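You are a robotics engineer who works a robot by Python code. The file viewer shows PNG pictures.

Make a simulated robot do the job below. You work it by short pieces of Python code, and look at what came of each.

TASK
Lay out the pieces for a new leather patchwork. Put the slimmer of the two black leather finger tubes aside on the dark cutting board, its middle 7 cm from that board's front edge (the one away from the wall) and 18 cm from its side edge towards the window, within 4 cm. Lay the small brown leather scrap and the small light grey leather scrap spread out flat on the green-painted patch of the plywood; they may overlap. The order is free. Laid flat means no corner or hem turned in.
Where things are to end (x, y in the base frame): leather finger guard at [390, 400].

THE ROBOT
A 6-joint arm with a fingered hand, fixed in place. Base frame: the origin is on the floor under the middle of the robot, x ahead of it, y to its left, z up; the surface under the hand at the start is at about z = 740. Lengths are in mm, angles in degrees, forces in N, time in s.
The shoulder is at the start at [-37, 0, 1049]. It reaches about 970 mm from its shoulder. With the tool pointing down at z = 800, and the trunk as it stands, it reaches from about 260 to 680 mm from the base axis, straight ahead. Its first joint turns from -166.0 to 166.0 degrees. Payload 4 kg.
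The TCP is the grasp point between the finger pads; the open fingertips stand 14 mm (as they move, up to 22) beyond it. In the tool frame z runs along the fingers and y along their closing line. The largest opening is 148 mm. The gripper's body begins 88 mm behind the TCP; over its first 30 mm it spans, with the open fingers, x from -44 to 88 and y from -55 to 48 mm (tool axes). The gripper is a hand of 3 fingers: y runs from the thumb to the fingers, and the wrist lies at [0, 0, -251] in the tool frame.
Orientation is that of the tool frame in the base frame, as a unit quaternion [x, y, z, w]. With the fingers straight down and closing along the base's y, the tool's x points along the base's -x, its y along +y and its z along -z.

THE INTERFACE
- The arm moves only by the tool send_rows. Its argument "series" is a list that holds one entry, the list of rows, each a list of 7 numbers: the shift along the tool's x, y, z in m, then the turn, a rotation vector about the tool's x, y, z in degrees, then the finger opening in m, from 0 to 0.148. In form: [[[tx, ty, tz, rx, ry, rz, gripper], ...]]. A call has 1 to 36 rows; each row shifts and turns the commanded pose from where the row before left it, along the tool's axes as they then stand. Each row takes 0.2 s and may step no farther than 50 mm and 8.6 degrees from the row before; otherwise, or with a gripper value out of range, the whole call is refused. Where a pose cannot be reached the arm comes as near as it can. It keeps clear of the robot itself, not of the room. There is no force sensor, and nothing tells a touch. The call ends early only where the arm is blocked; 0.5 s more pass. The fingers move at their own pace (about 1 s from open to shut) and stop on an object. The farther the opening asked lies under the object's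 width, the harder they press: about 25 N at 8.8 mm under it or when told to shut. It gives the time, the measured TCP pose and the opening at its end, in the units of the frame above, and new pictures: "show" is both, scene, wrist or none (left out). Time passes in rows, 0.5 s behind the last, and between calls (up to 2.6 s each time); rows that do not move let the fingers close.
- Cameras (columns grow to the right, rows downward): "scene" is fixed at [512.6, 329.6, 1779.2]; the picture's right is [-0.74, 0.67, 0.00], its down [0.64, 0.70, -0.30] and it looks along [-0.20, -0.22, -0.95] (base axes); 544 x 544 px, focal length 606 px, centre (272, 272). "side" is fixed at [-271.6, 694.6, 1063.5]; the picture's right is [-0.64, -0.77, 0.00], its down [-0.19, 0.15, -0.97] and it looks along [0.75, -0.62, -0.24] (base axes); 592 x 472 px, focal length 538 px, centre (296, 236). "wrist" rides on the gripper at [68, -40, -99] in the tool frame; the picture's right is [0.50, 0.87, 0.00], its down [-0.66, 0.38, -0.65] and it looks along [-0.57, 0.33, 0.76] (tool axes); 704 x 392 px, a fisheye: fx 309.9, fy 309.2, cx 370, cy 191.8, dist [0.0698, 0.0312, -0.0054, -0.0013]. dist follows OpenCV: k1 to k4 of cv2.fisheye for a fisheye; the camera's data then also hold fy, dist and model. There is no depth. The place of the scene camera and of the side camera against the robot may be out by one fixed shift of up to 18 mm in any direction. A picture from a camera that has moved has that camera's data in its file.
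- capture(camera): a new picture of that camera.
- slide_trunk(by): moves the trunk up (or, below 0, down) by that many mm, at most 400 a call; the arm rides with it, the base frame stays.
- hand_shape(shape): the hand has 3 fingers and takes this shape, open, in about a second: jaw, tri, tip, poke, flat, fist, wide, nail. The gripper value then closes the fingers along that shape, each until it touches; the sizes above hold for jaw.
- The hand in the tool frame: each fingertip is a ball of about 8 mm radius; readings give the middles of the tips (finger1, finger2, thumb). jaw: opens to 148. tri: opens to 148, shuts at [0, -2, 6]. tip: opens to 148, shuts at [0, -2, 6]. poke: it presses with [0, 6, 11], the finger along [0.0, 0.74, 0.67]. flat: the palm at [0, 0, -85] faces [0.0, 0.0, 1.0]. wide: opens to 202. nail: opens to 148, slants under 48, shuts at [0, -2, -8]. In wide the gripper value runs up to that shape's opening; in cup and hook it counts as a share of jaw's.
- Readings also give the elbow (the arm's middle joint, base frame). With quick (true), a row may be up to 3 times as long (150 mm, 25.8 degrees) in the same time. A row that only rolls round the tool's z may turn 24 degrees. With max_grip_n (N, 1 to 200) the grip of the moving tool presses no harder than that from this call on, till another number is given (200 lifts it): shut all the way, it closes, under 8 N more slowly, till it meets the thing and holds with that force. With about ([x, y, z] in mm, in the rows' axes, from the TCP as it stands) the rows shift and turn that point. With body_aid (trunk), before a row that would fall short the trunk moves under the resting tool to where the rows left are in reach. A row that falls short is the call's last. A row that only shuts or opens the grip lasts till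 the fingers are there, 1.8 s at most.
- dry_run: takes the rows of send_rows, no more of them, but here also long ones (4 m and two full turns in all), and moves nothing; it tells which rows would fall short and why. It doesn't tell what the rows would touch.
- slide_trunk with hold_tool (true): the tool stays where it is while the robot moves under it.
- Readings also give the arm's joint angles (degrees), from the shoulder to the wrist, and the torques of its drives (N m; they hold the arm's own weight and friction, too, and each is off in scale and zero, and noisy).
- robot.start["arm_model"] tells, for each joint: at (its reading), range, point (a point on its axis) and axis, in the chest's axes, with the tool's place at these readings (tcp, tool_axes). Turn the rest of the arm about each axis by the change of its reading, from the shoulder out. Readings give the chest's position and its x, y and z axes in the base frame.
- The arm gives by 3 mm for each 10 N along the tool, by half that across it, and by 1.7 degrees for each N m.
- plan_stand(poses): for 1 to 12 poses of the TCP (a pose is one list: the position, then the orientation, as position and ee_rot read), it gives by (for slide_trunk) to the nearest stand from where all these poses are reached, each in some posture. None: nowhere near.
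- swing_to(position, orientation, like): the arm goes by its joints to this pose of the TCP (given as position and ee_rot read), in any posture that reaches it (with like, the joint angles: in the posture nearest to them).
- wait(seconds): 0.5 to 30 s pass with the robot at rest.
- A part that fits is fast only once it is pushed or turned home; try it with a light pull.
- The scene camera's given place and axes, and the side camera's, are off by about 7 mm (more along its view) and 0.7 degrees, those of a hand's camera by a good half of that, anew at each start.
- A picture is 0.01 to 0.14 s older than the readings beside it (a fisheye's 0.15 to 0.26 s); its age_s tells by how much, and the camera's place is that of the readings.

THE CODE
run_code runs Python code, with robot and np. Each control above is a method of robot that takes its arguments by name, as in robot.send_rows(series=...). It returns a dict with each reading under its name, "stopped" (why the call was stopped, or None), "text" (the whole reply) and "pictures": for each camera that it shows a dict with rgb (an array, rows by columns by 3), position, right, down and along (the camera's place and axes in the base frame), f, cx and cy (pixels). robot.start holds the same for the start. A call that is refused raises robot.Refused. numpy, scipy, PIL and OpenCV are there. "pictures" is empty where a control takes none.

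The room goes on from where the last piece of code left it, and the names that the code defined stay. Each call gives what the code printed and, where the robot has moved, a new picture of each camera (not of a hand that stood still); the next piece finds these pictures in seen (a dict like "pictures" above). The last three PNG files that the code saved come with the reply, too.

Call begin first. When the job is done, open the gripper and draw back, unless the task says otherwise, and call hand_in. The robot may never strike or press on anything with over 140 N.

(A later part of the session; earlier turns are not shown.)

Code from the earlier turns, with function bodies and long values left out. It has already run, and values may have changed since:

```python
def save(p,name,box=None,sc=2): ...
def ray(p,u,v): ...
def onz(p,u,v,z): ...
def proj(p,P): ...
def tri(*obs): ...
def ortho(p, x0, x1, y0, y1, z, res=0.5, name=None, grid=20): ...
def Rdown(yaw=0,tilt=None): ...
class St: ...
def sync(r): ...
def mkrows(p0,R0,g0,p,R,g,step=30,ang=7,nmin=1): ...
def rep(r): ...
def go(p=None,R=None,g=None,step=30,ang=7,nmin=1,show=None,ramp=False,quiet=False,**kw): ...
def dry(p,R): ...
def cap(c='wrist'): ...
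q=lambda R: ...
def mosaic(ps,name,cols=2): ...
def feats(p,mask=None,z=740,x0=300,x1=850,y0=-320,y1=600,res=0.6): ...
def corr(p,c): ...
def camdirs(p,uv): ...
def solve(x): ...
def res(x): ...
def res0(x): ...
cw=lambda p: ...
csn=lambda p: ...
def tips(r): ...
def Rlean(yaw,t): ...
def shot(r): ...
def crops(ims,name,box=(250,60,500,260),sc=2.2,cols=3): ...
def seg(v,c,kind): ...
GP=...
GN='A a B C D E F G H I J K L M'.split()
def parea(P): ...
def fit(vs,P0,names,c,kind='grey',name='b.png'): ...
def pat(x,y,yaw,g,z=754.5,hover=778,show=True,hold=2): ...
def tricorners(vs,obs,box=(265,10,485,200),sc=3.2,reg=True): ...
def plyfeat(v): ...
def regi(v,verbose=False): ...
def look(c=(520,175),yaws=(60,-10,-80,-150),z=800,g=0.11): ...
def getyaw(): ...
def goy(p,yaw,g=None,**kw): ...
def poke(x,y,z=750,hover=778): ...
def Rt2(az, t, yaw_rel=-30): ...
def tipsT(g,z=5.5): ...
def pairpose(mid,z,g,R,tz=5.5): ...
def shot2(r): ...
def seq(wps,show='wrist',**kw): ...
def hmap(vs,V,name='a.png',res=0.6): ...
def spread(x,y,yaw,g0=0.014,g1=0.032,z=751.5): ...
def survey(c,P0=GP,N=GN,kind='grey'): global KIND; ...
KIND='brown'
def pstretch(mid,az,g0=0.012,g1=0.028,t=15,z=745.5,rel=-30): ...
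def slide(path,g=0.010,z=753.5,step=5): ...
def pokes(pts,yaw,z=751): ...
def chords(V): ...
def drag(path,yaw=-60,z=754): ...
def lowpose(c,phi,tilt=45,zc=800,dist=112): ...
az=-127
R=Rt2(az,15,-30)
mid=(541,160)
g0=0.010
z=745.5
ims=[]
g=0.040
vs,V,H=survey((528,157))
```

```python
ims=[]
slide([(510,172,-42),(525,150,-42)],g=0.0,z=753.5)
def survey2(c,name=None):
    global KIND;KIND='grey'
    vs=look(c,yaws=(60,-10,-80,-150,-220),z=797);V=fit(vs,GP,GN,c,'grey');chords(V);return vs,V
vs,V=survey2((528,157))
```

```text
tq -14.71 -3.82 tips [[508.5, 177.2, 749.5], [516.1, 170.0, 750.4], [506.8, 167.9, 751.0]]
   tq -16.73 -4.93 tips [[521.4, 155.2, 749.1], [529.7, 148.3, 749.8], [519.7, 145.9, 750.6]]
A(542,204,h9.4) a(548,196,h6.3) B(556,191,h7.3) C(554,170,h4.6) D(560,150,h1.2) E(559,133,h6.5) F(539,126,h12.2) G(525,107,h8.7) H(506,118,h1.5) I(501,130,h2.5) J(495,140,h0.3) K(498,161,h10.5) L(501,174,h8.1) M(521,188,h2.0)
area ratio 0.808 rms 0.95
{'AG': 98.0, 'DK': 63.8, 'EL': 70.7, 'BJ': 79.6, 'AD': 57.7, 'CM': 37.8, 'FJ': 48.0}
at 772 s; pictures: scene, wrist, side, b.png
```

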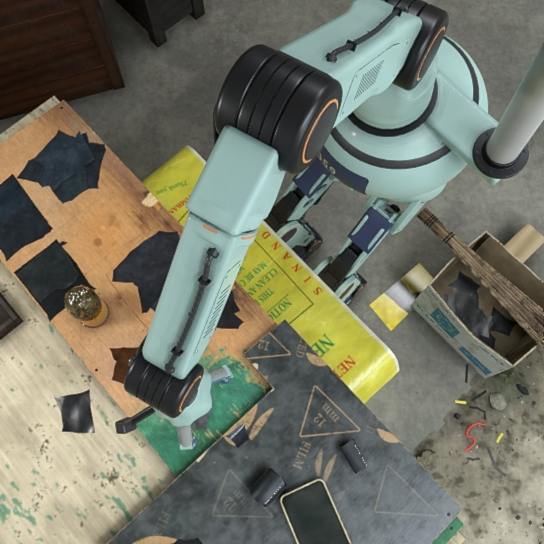

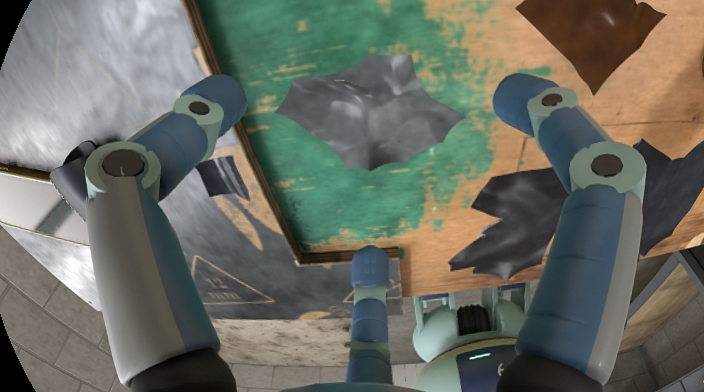

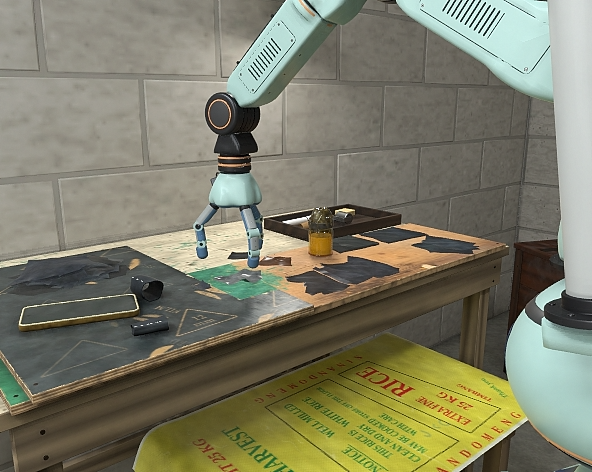

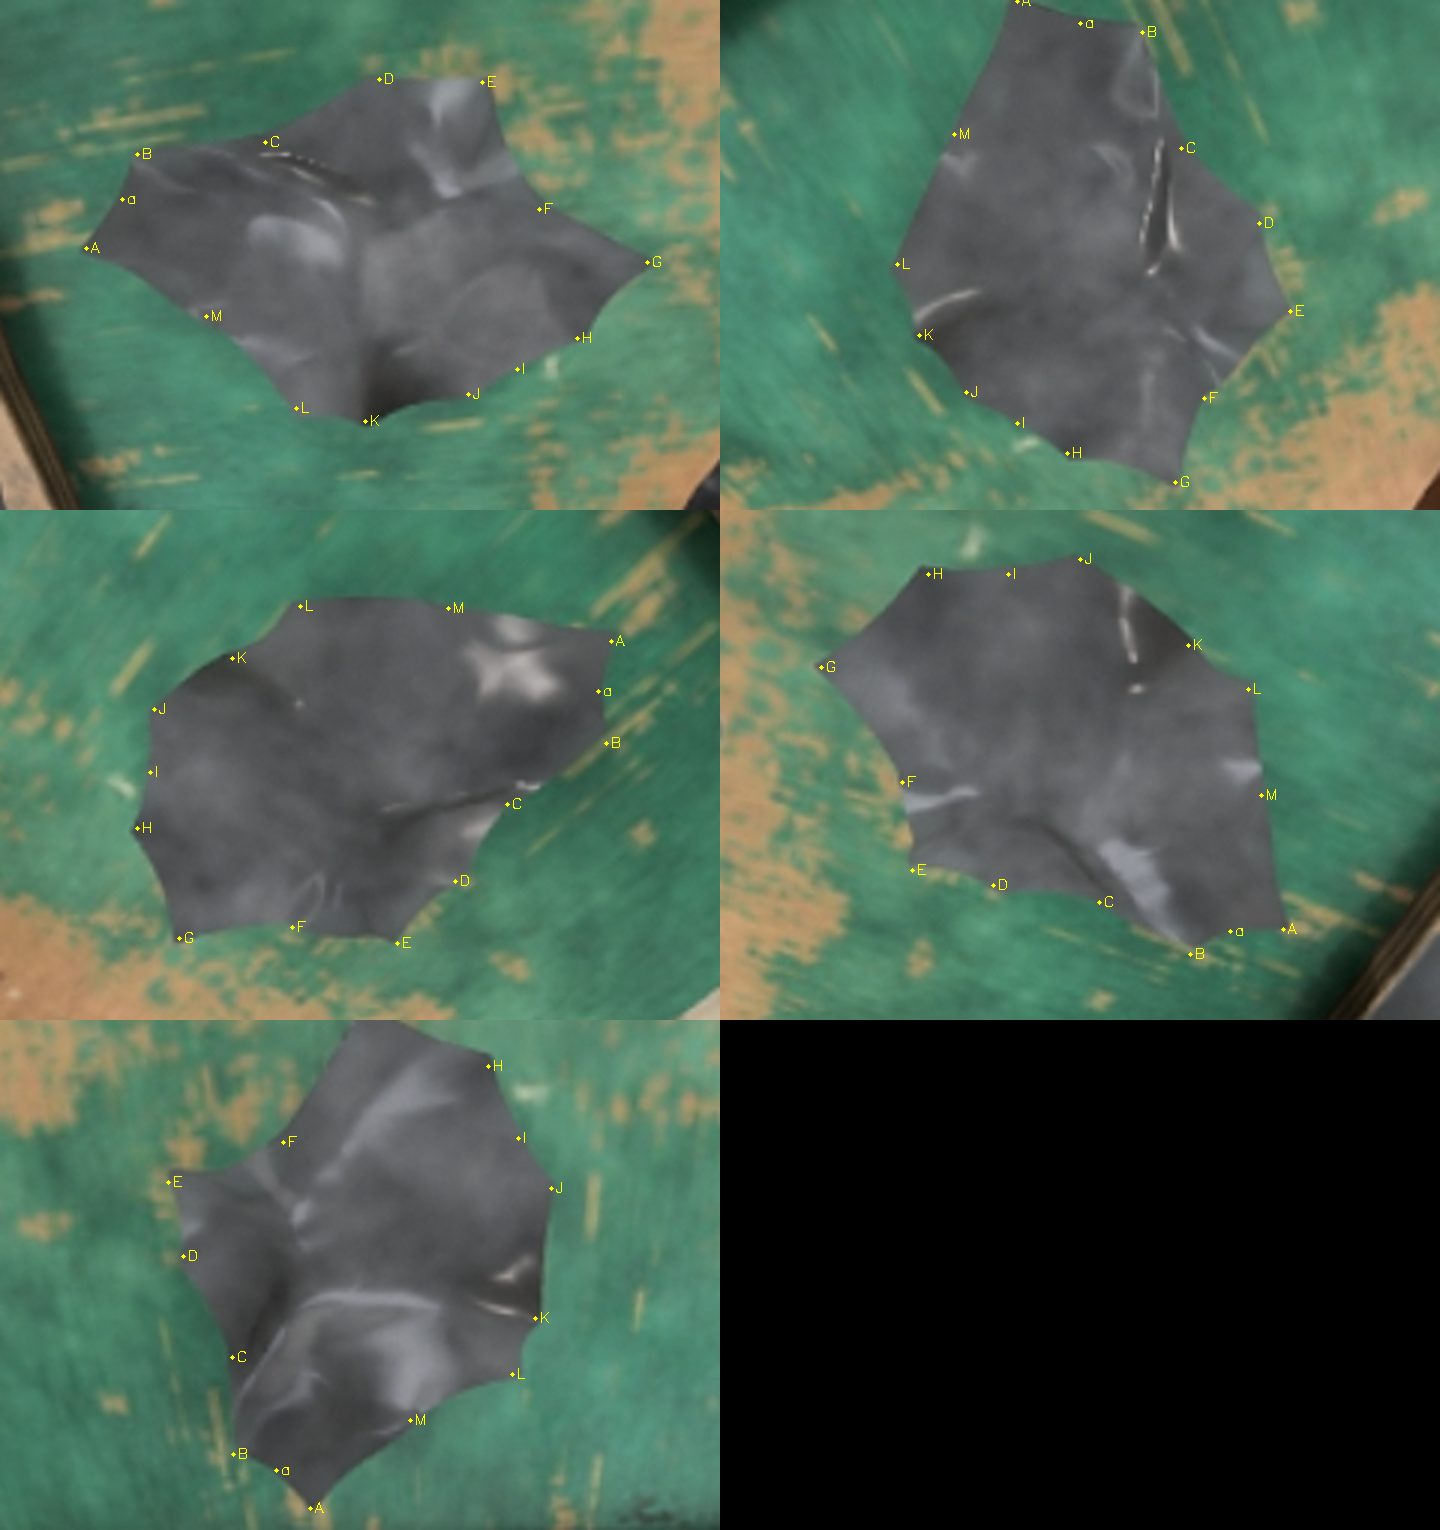

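```python
ims=[]
c=(533,154); yaw=-42; z=750
goy([c[0],c[1],790],yaw,g=0.012)
go([*c,775],nmin=3,quiet=True); go([*c,764],step=5,quiet=True)
shot2(go([*c,z],step=3,quiet=True))
for g in (0.02,0.028,0.036):
    shot2(seq([([*c,z],g,1),([*c,z],g,3)]))
crops(ims,'a.png',box=(240,40,500,240),sc=2.7,cols=2)
```

```text
tq -12.37 -4.34 tips [[528.4, 167.0, 750.0], [546.0, 151.7, 750.8], [522.9, 144.4, 749.8]]
   tq -16.47 -6.15 tips [[530.1, 161.7, 751.2], [540.4, 150.5, 750.4], [523.0, 143.2, 750.3]]
   tq -16.17 -6.0 tips [[529.0, 165.5, 750.8], [546.1, 149.5, 750.4], [521.5, 140.7, 750.1]]
   tq -12.68 -2.85 tips [[524.7, 179.0, 750.2], [557.0, 148.8, 749.2], [515.5, 134.8, 749.0]]
at 786 s; pictures: scene, wrist, side, a.png
```

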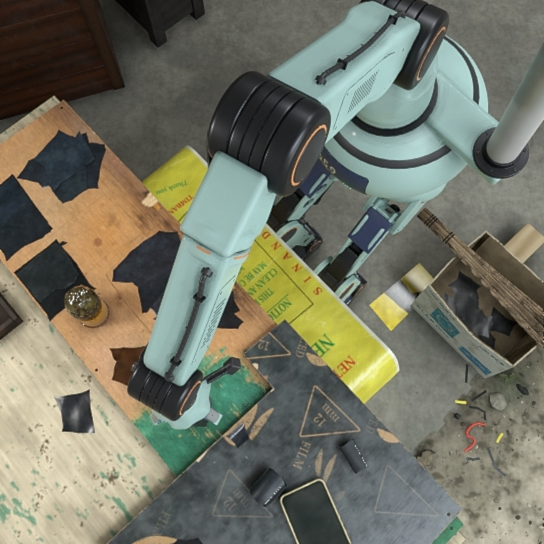

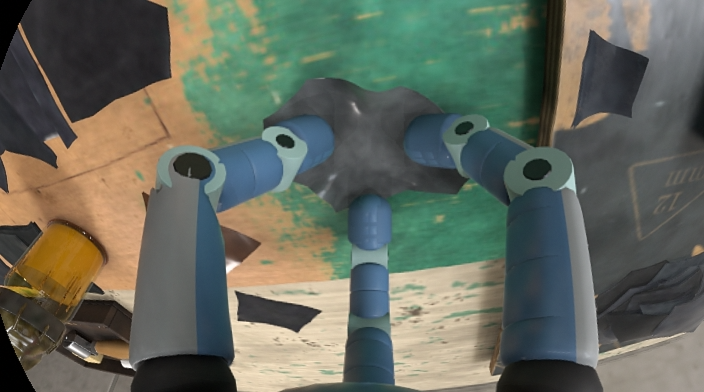

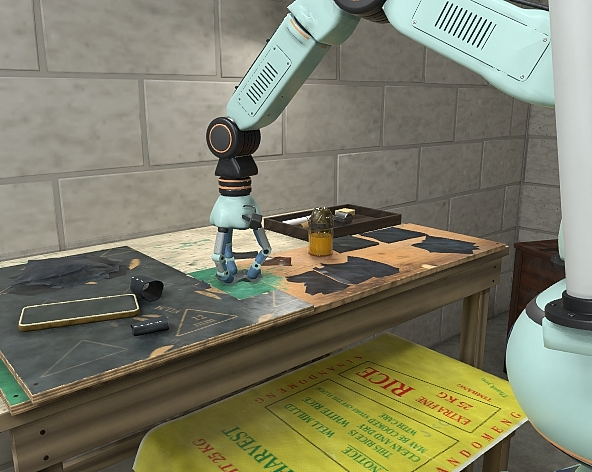

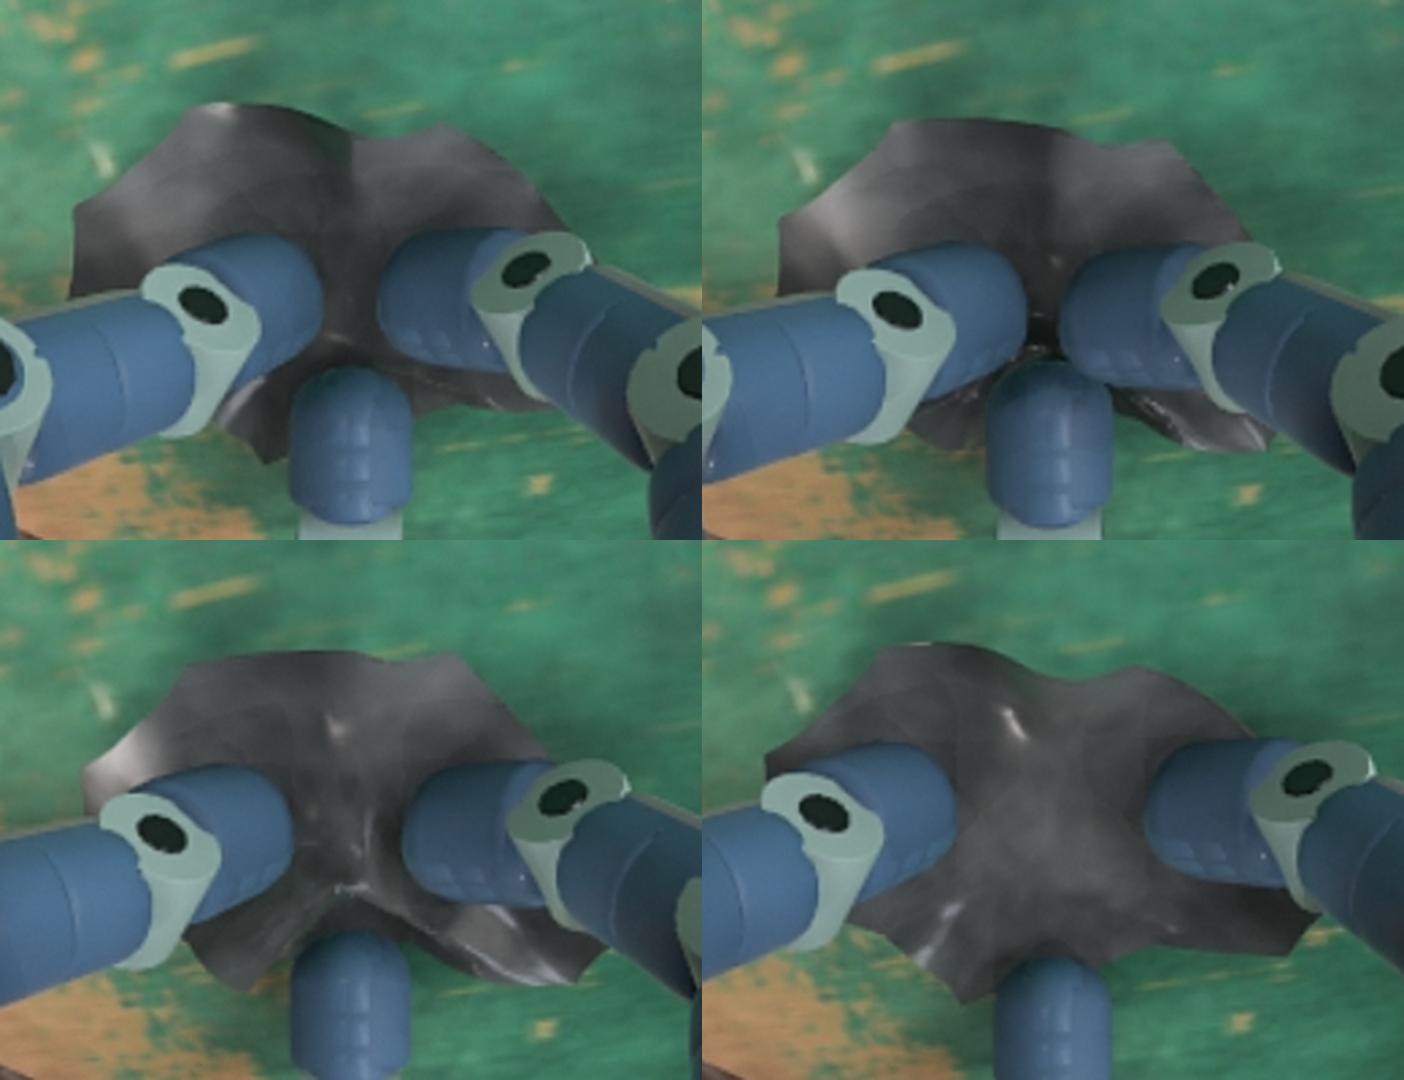

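```python
ims=[]
shot2(seq([([*c,z],0.046,1),([*c,z],0.046,2),([*c,z+8],0.052,1),([*c,782],0.058,1)]))
vs,V=survey2((528,157))
```

```text
tq -20.02 -7.57 tips [[519.8, 188.0, 776.9], [566.6, 145.1, 777.1], [506.0, 125.4, 776.0]]
A(538,196,h4.4) a(544,189,h3.3) B(552,184,h6.7) C(552,156,h5.7) D(558,147,h0.8) E(559,128,h5.5) F(536,116,h9.1) G(525,99,h5.3) H(505,113,h2.0) I(502,120,h1.9) J(495,134,h2.0) K(498,154,h14.0) L(504,165,h20.6) M(518,177,h1.3)
area ratio 0.766 rms 1.12
{'AG': 97.4, 'DK': 62.2, 'EL': 67.7, 'BJ': 76.2, 'AD': 52.7, 'CM': 40.7, 'FJ': 46.1}
at 800 s; pictures: scene, wrist, side, b.png
```

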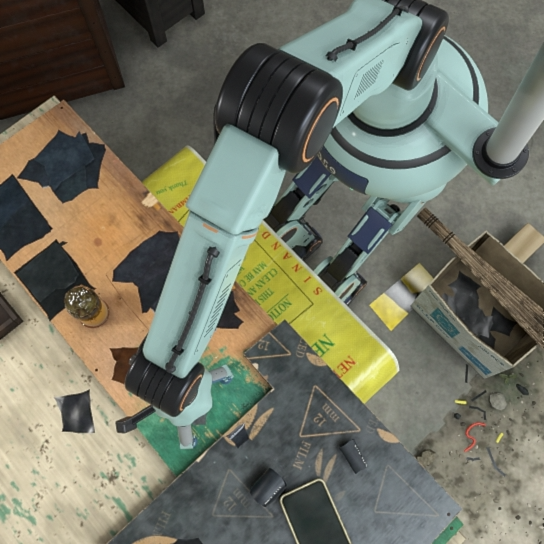

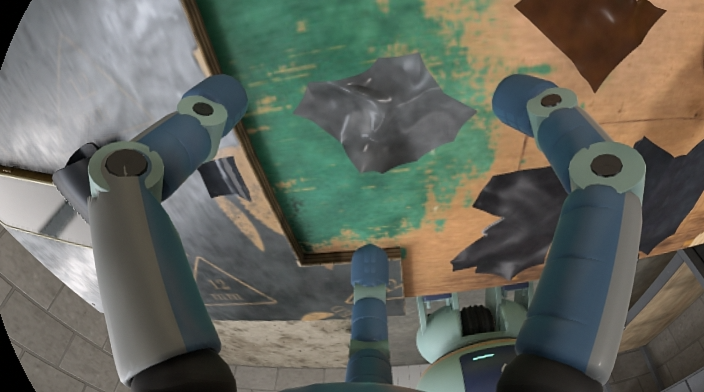

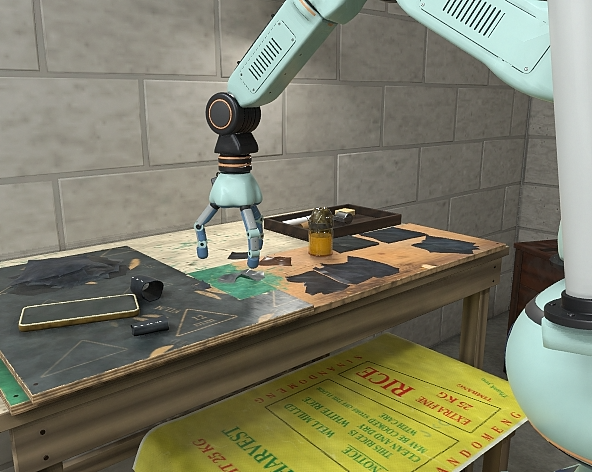

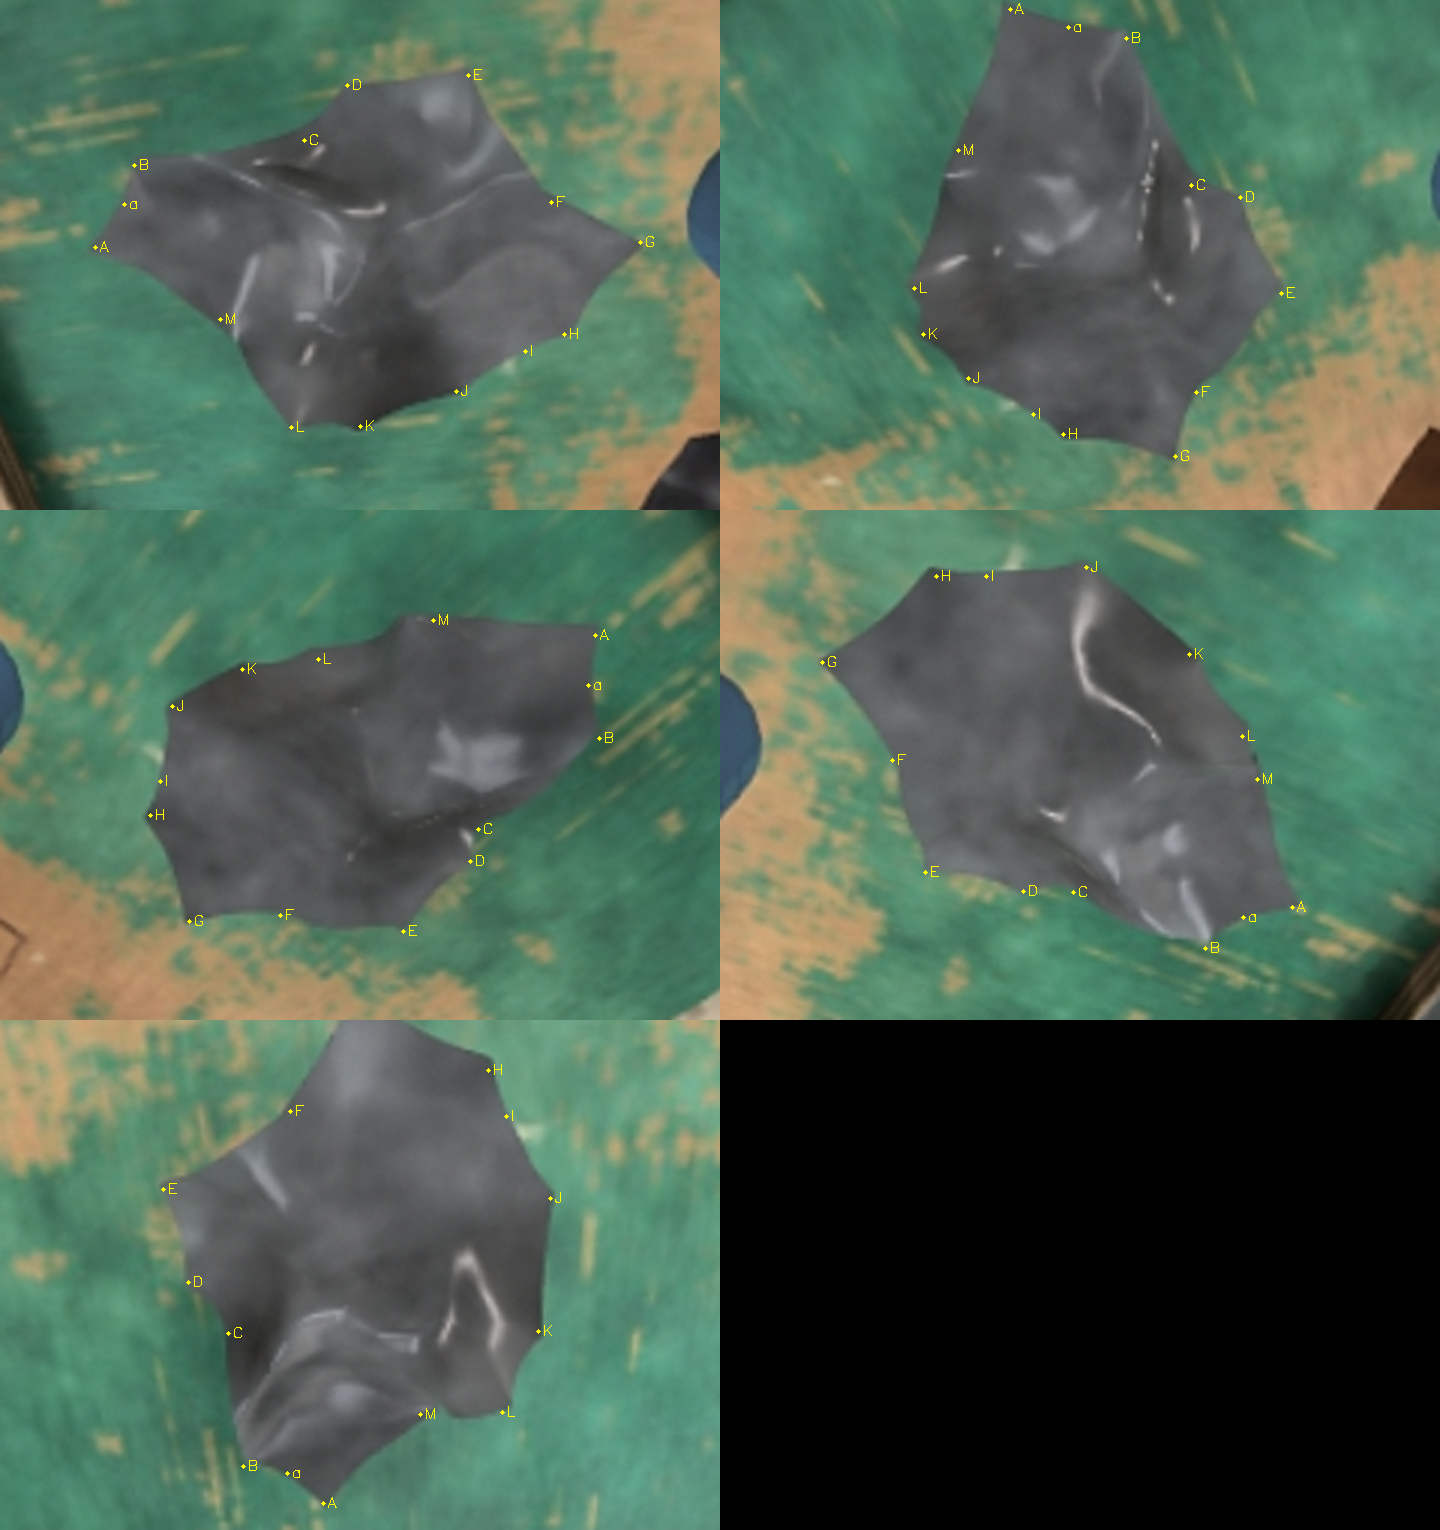

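```python
vs,V,H=survey((528,152)); chords(V)
```

```text
A(538,196,h4.6) a(545,189,h3.3) B(552,184,h6.8) C(551,156,h6.0) D(558,147,h0.8) E(559,128,h5.5) F(536,115,h9.1) G(525,99,h5.6) H(505,113,h1.8) I(503,120,h2.2) J(495,135,h2.3) K(498,154,h14.0) L(504,166,h20.6) M(517,177,h1.0)
area ratio 0.766 rms 1.13
height pct 50/90/max [ 6.  9. 13.]
{'AG': 97.3, 'DK': 62.3, 'EL': 67.7, 'BJ': 75.9, 'AD': 52.9, 'CM': 40.5, 'FJ': 45.7}
at 811 s; pictures: scene, wrist, side, b.png, a.png
```

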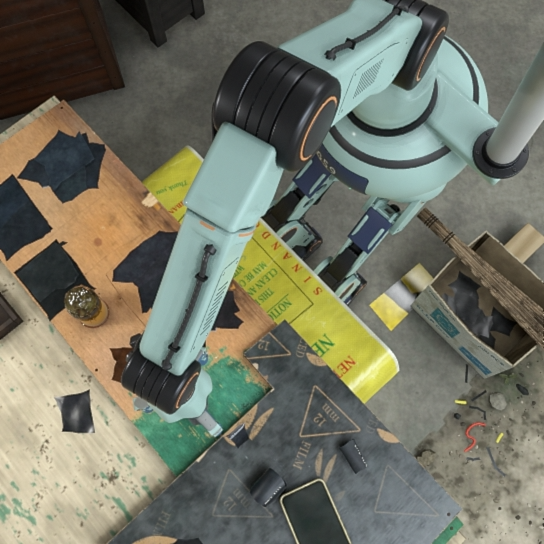

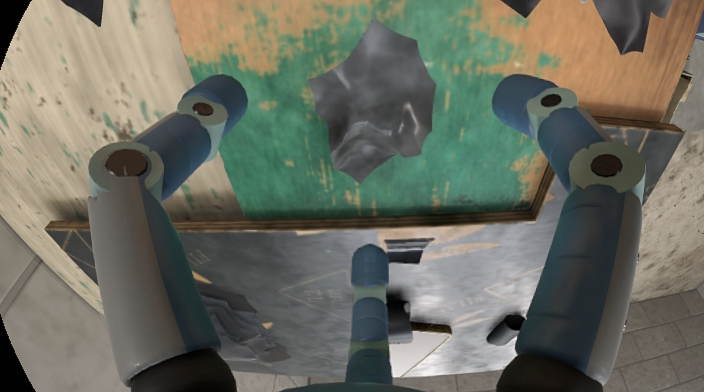

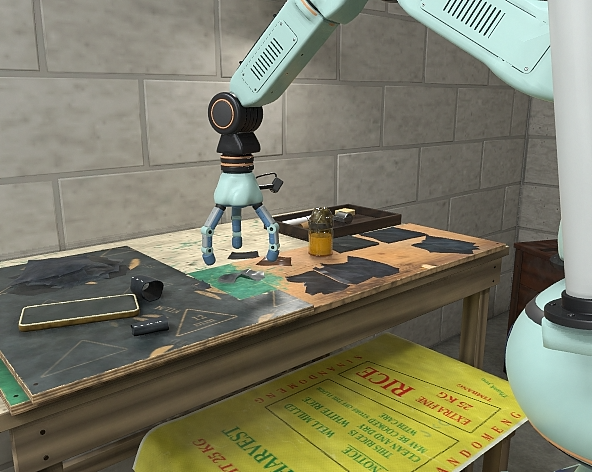

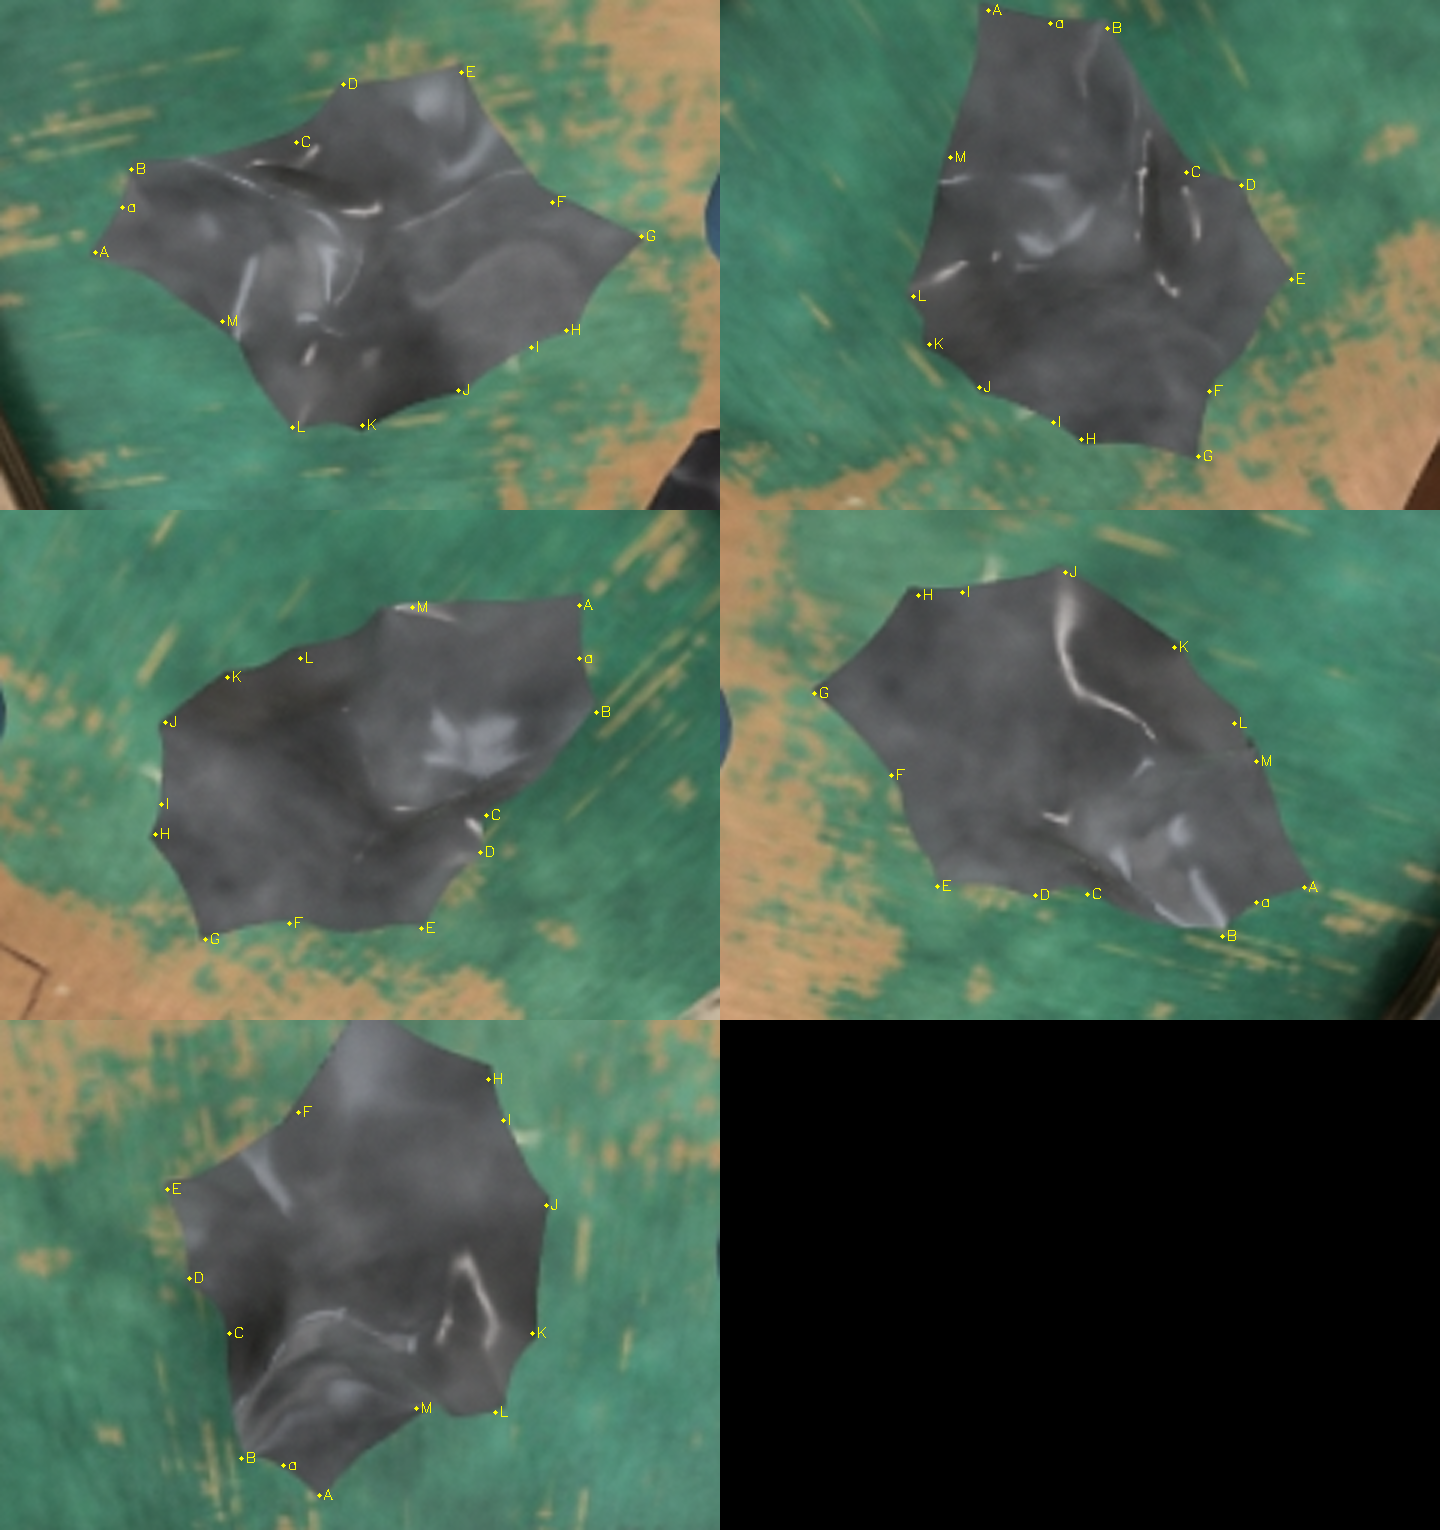

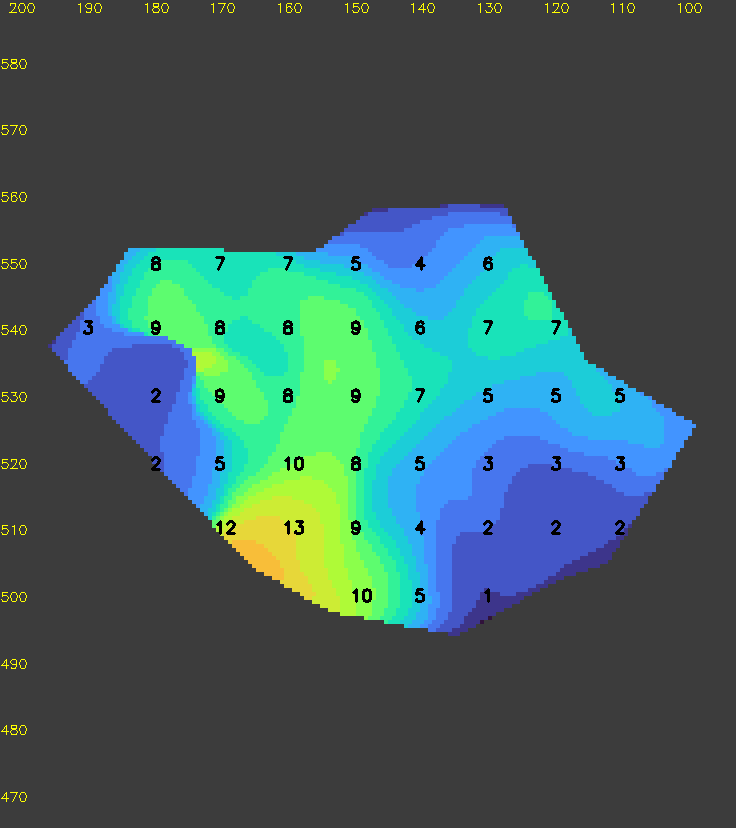

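```python
def pst(p1,p2,dg=0.024,z=744,hold=6,t=15,flip=False):
    p1=np.array(p1,float);p2=np.array(p2,float);mid=(p1+p2)/2;d=p1-p2;L=np.linalg.norm(d)
    az=np.degrees(np.arctan2(d[1],d[0]))+(90 if flip else -90)
    while az-30>68: az-=360
    while az-30<-232: az+=360
    assert az-30<=68,('yaw out',az)
    g0=max((L-16)/0.87,4)/1000;R=Rt2(az,t,-30);g1=g0+dg
    goy([mid[0],mid[1],800],az-30,g=g0)
    go(pairpose(mid,778,g0,R),R,nmin=4,quiet=True)
    go(pairpose(mid,768,g0,R),step=5,quiet=True)
    P=lambda zz,g:(pairpose(mid,zz,g,R),g)
    r=seq([(*P(751,g0),5),(*P(z,g0+.005),1),(*P(z,g0+dg*.6),1),(*P(z,g1),1),(*P(z,g1),hold)]);shot2(r)
    T=tips(r);print('   start',round(L,1),'now',round(np.linalg.norm(T[0]-T[2]),1),'nominal',round(16+870*g1,1),'t',r['clock'])
    return mid,R,g1,z,az
def rel(a):
    mid,R,g1,z,az=a
    seq([(pairpose(mid,z+10,g1+.005,R),g1+.005,1),(pairpose(mid,778,g1+.01,R),g1+.01,1)])
    go([mid[0],mid[1],800],Rdown(az-30),quiet=True)
ims=[]
a=pst((527,171),(515,135),dg=0.024,hold=3)
rel(a)
vs,V=survey2((528,152))
crops(ims,'a.png',box=(220,30,520,230),sc=3,cols=1)
```

```text
tq -9.33 -1.0 tips [[529.6, 181.4, 750.0], [565.4, 140.7, 760.4], [512.3, 130.6, 750.1]]
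   start 37.9 now 53.7 nominal 58.8 t 819.2
A(538,177,h8.5) a(544,167,h8.5) B(549,161,h10.7) C(542,137,h6.6) D(547,124,h0.5) E(545,106,h5.9) F(524,100,h12.7) G(509,84,h13.4) H(490,96,h6.6) I(486,109,h5.3) J(482,119,h3.3) K(488,139,h8.5) L(494,151,h8.3) M(515,164,h0.6)
area ratio 0.794 rms 1.77
{'AG': 97.0, 'DK': 61.6, 'EL': 68.7, 'BJ': 79.5, 'AD': 54.0, 'CM': 38.8, 'FJ': 47.3}
at 833 s; pictures: scene, wrist, side, b.png, a.png
```

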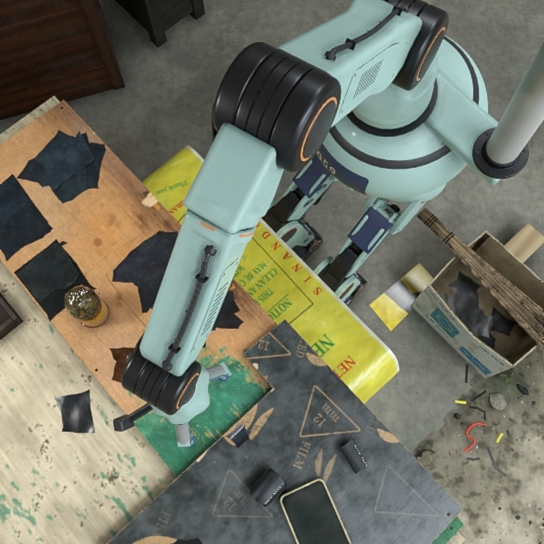

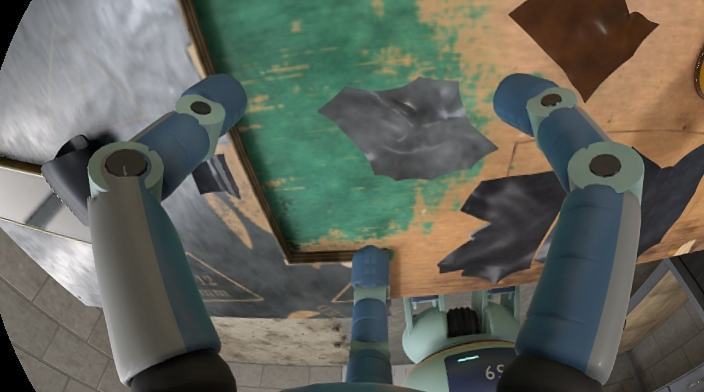

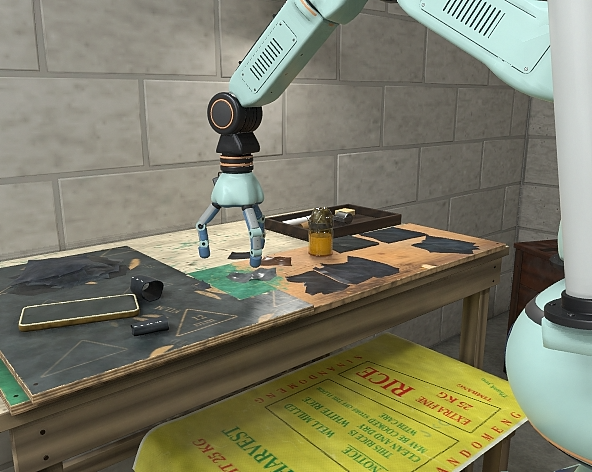

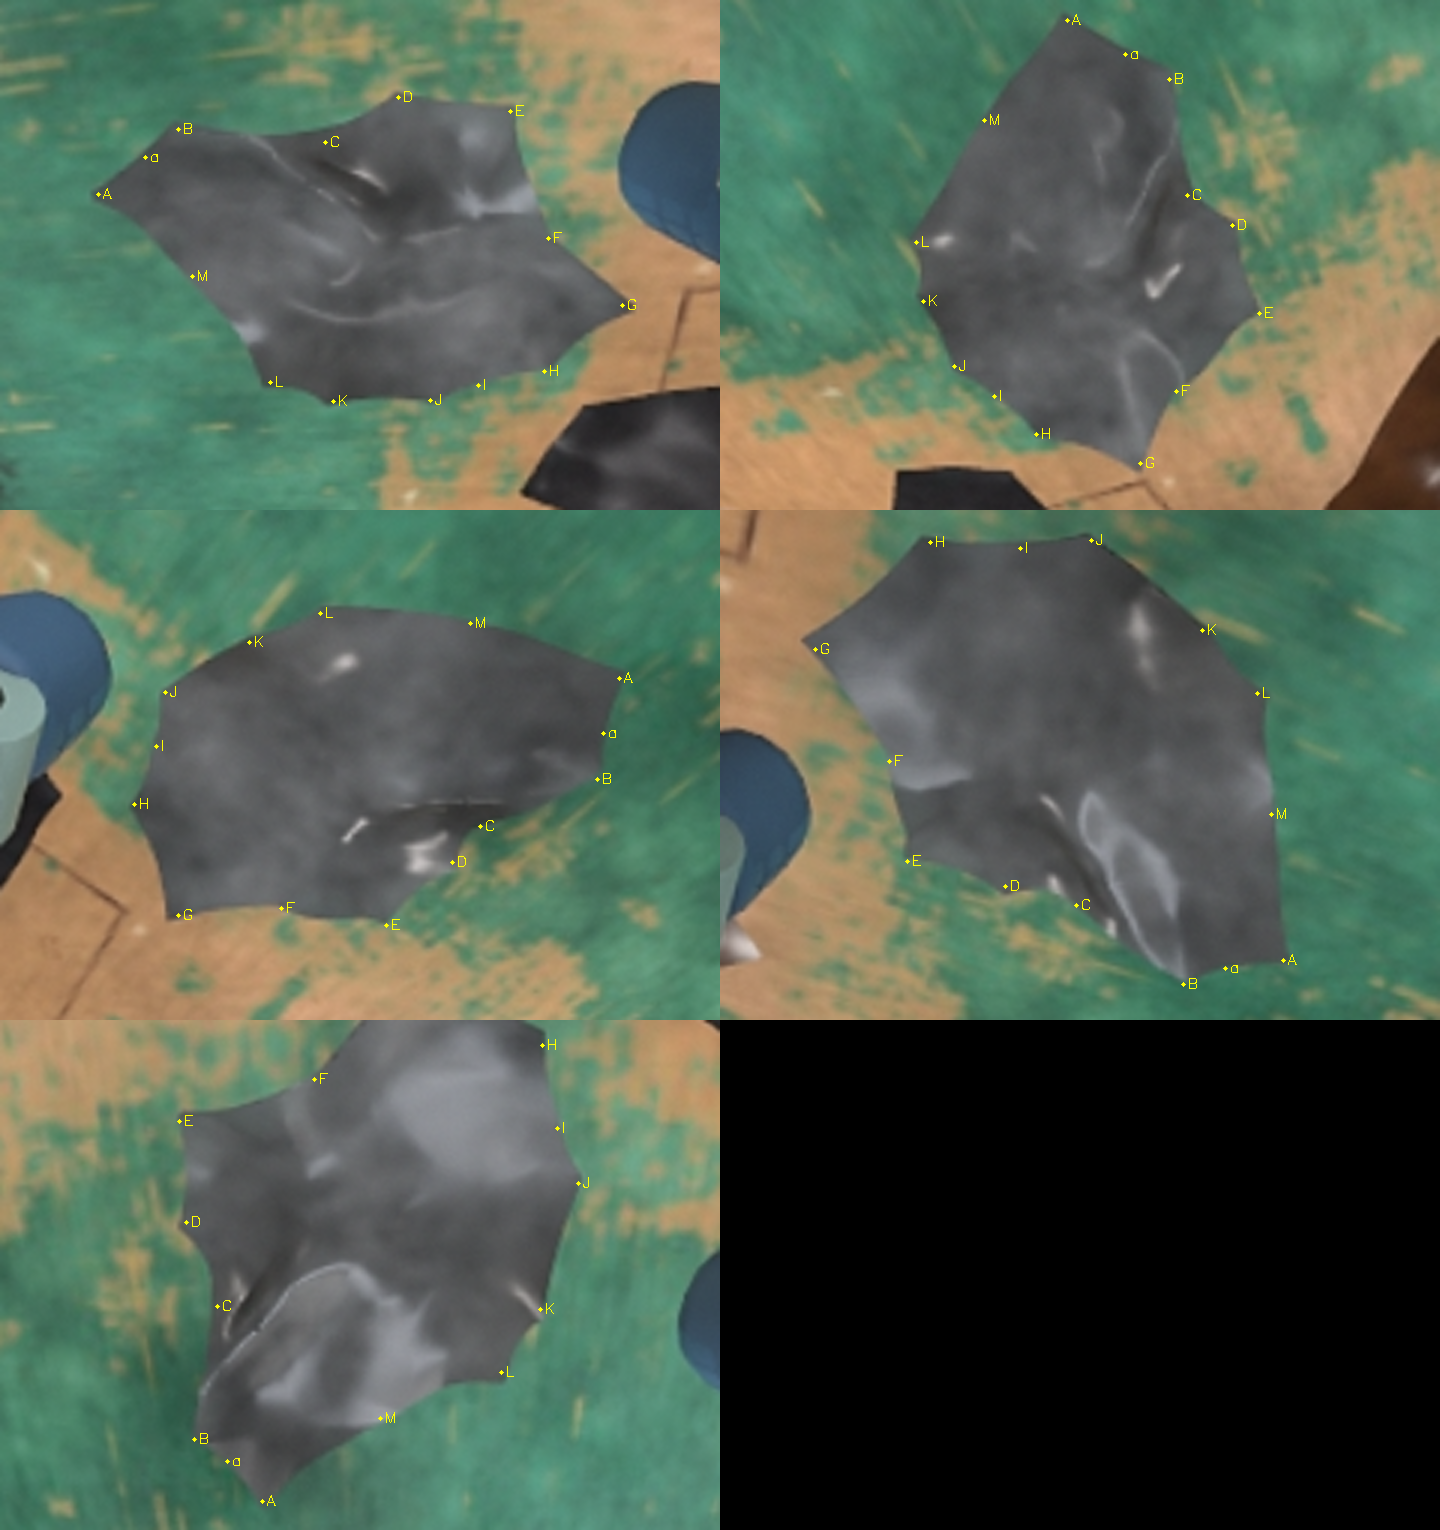

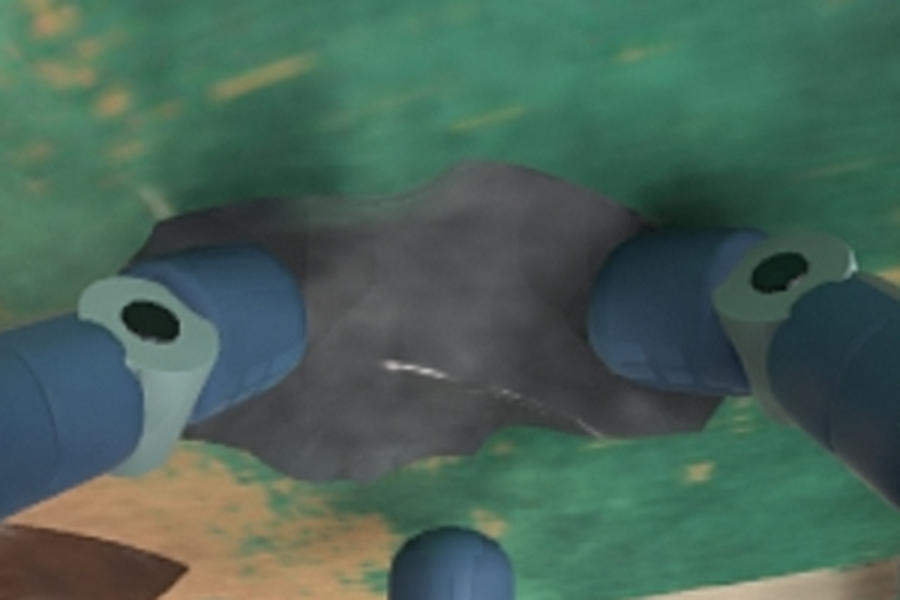

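```python
ims=[]
slide([(508,128,-42),(523,162,-42)],g=0.0,z=753.5)
vs,V,H=survey((530,162)); chords(V)
```

```text
tq -15.46 -5.33 tips [[504.5, 133.3, 749.5], [512.0, 126.0, 750.7], [502.8, 122.8, 750.7]]
   tq -15.31 -5.5 tips [[518.5, 164.9, 751.3], [525.9, 158.3, 751.0], [516.4, 156.1, 751.6]]
A(553,210,h9.0) a(559,200,h8.1) B(564,194,h10.0) C(556,170,h6.8) D(560,157,h0.7) E(558,139,h5.3) F(537,133,h13.6) G(521,116,h12.4) H(503,130,h6.0) I(500,141,h5.0) J(495,153,h3.0) K(502,173,h8.3) L(509,185,h8.3) M(530,198,h0.3)
area ratio 0.798 rms 0.98
height pct 50/90/max [ 5.  8. 11.]
{'AG': 98.9, 'DK': 61.1, 'EL': 68.4, 'BJ': 80.4, 'AD': 53.9, 'CM': 38.8, 'FJ': 47.0}
at 859 s; pictures: scene, wrist, side, b.png, a.png
```

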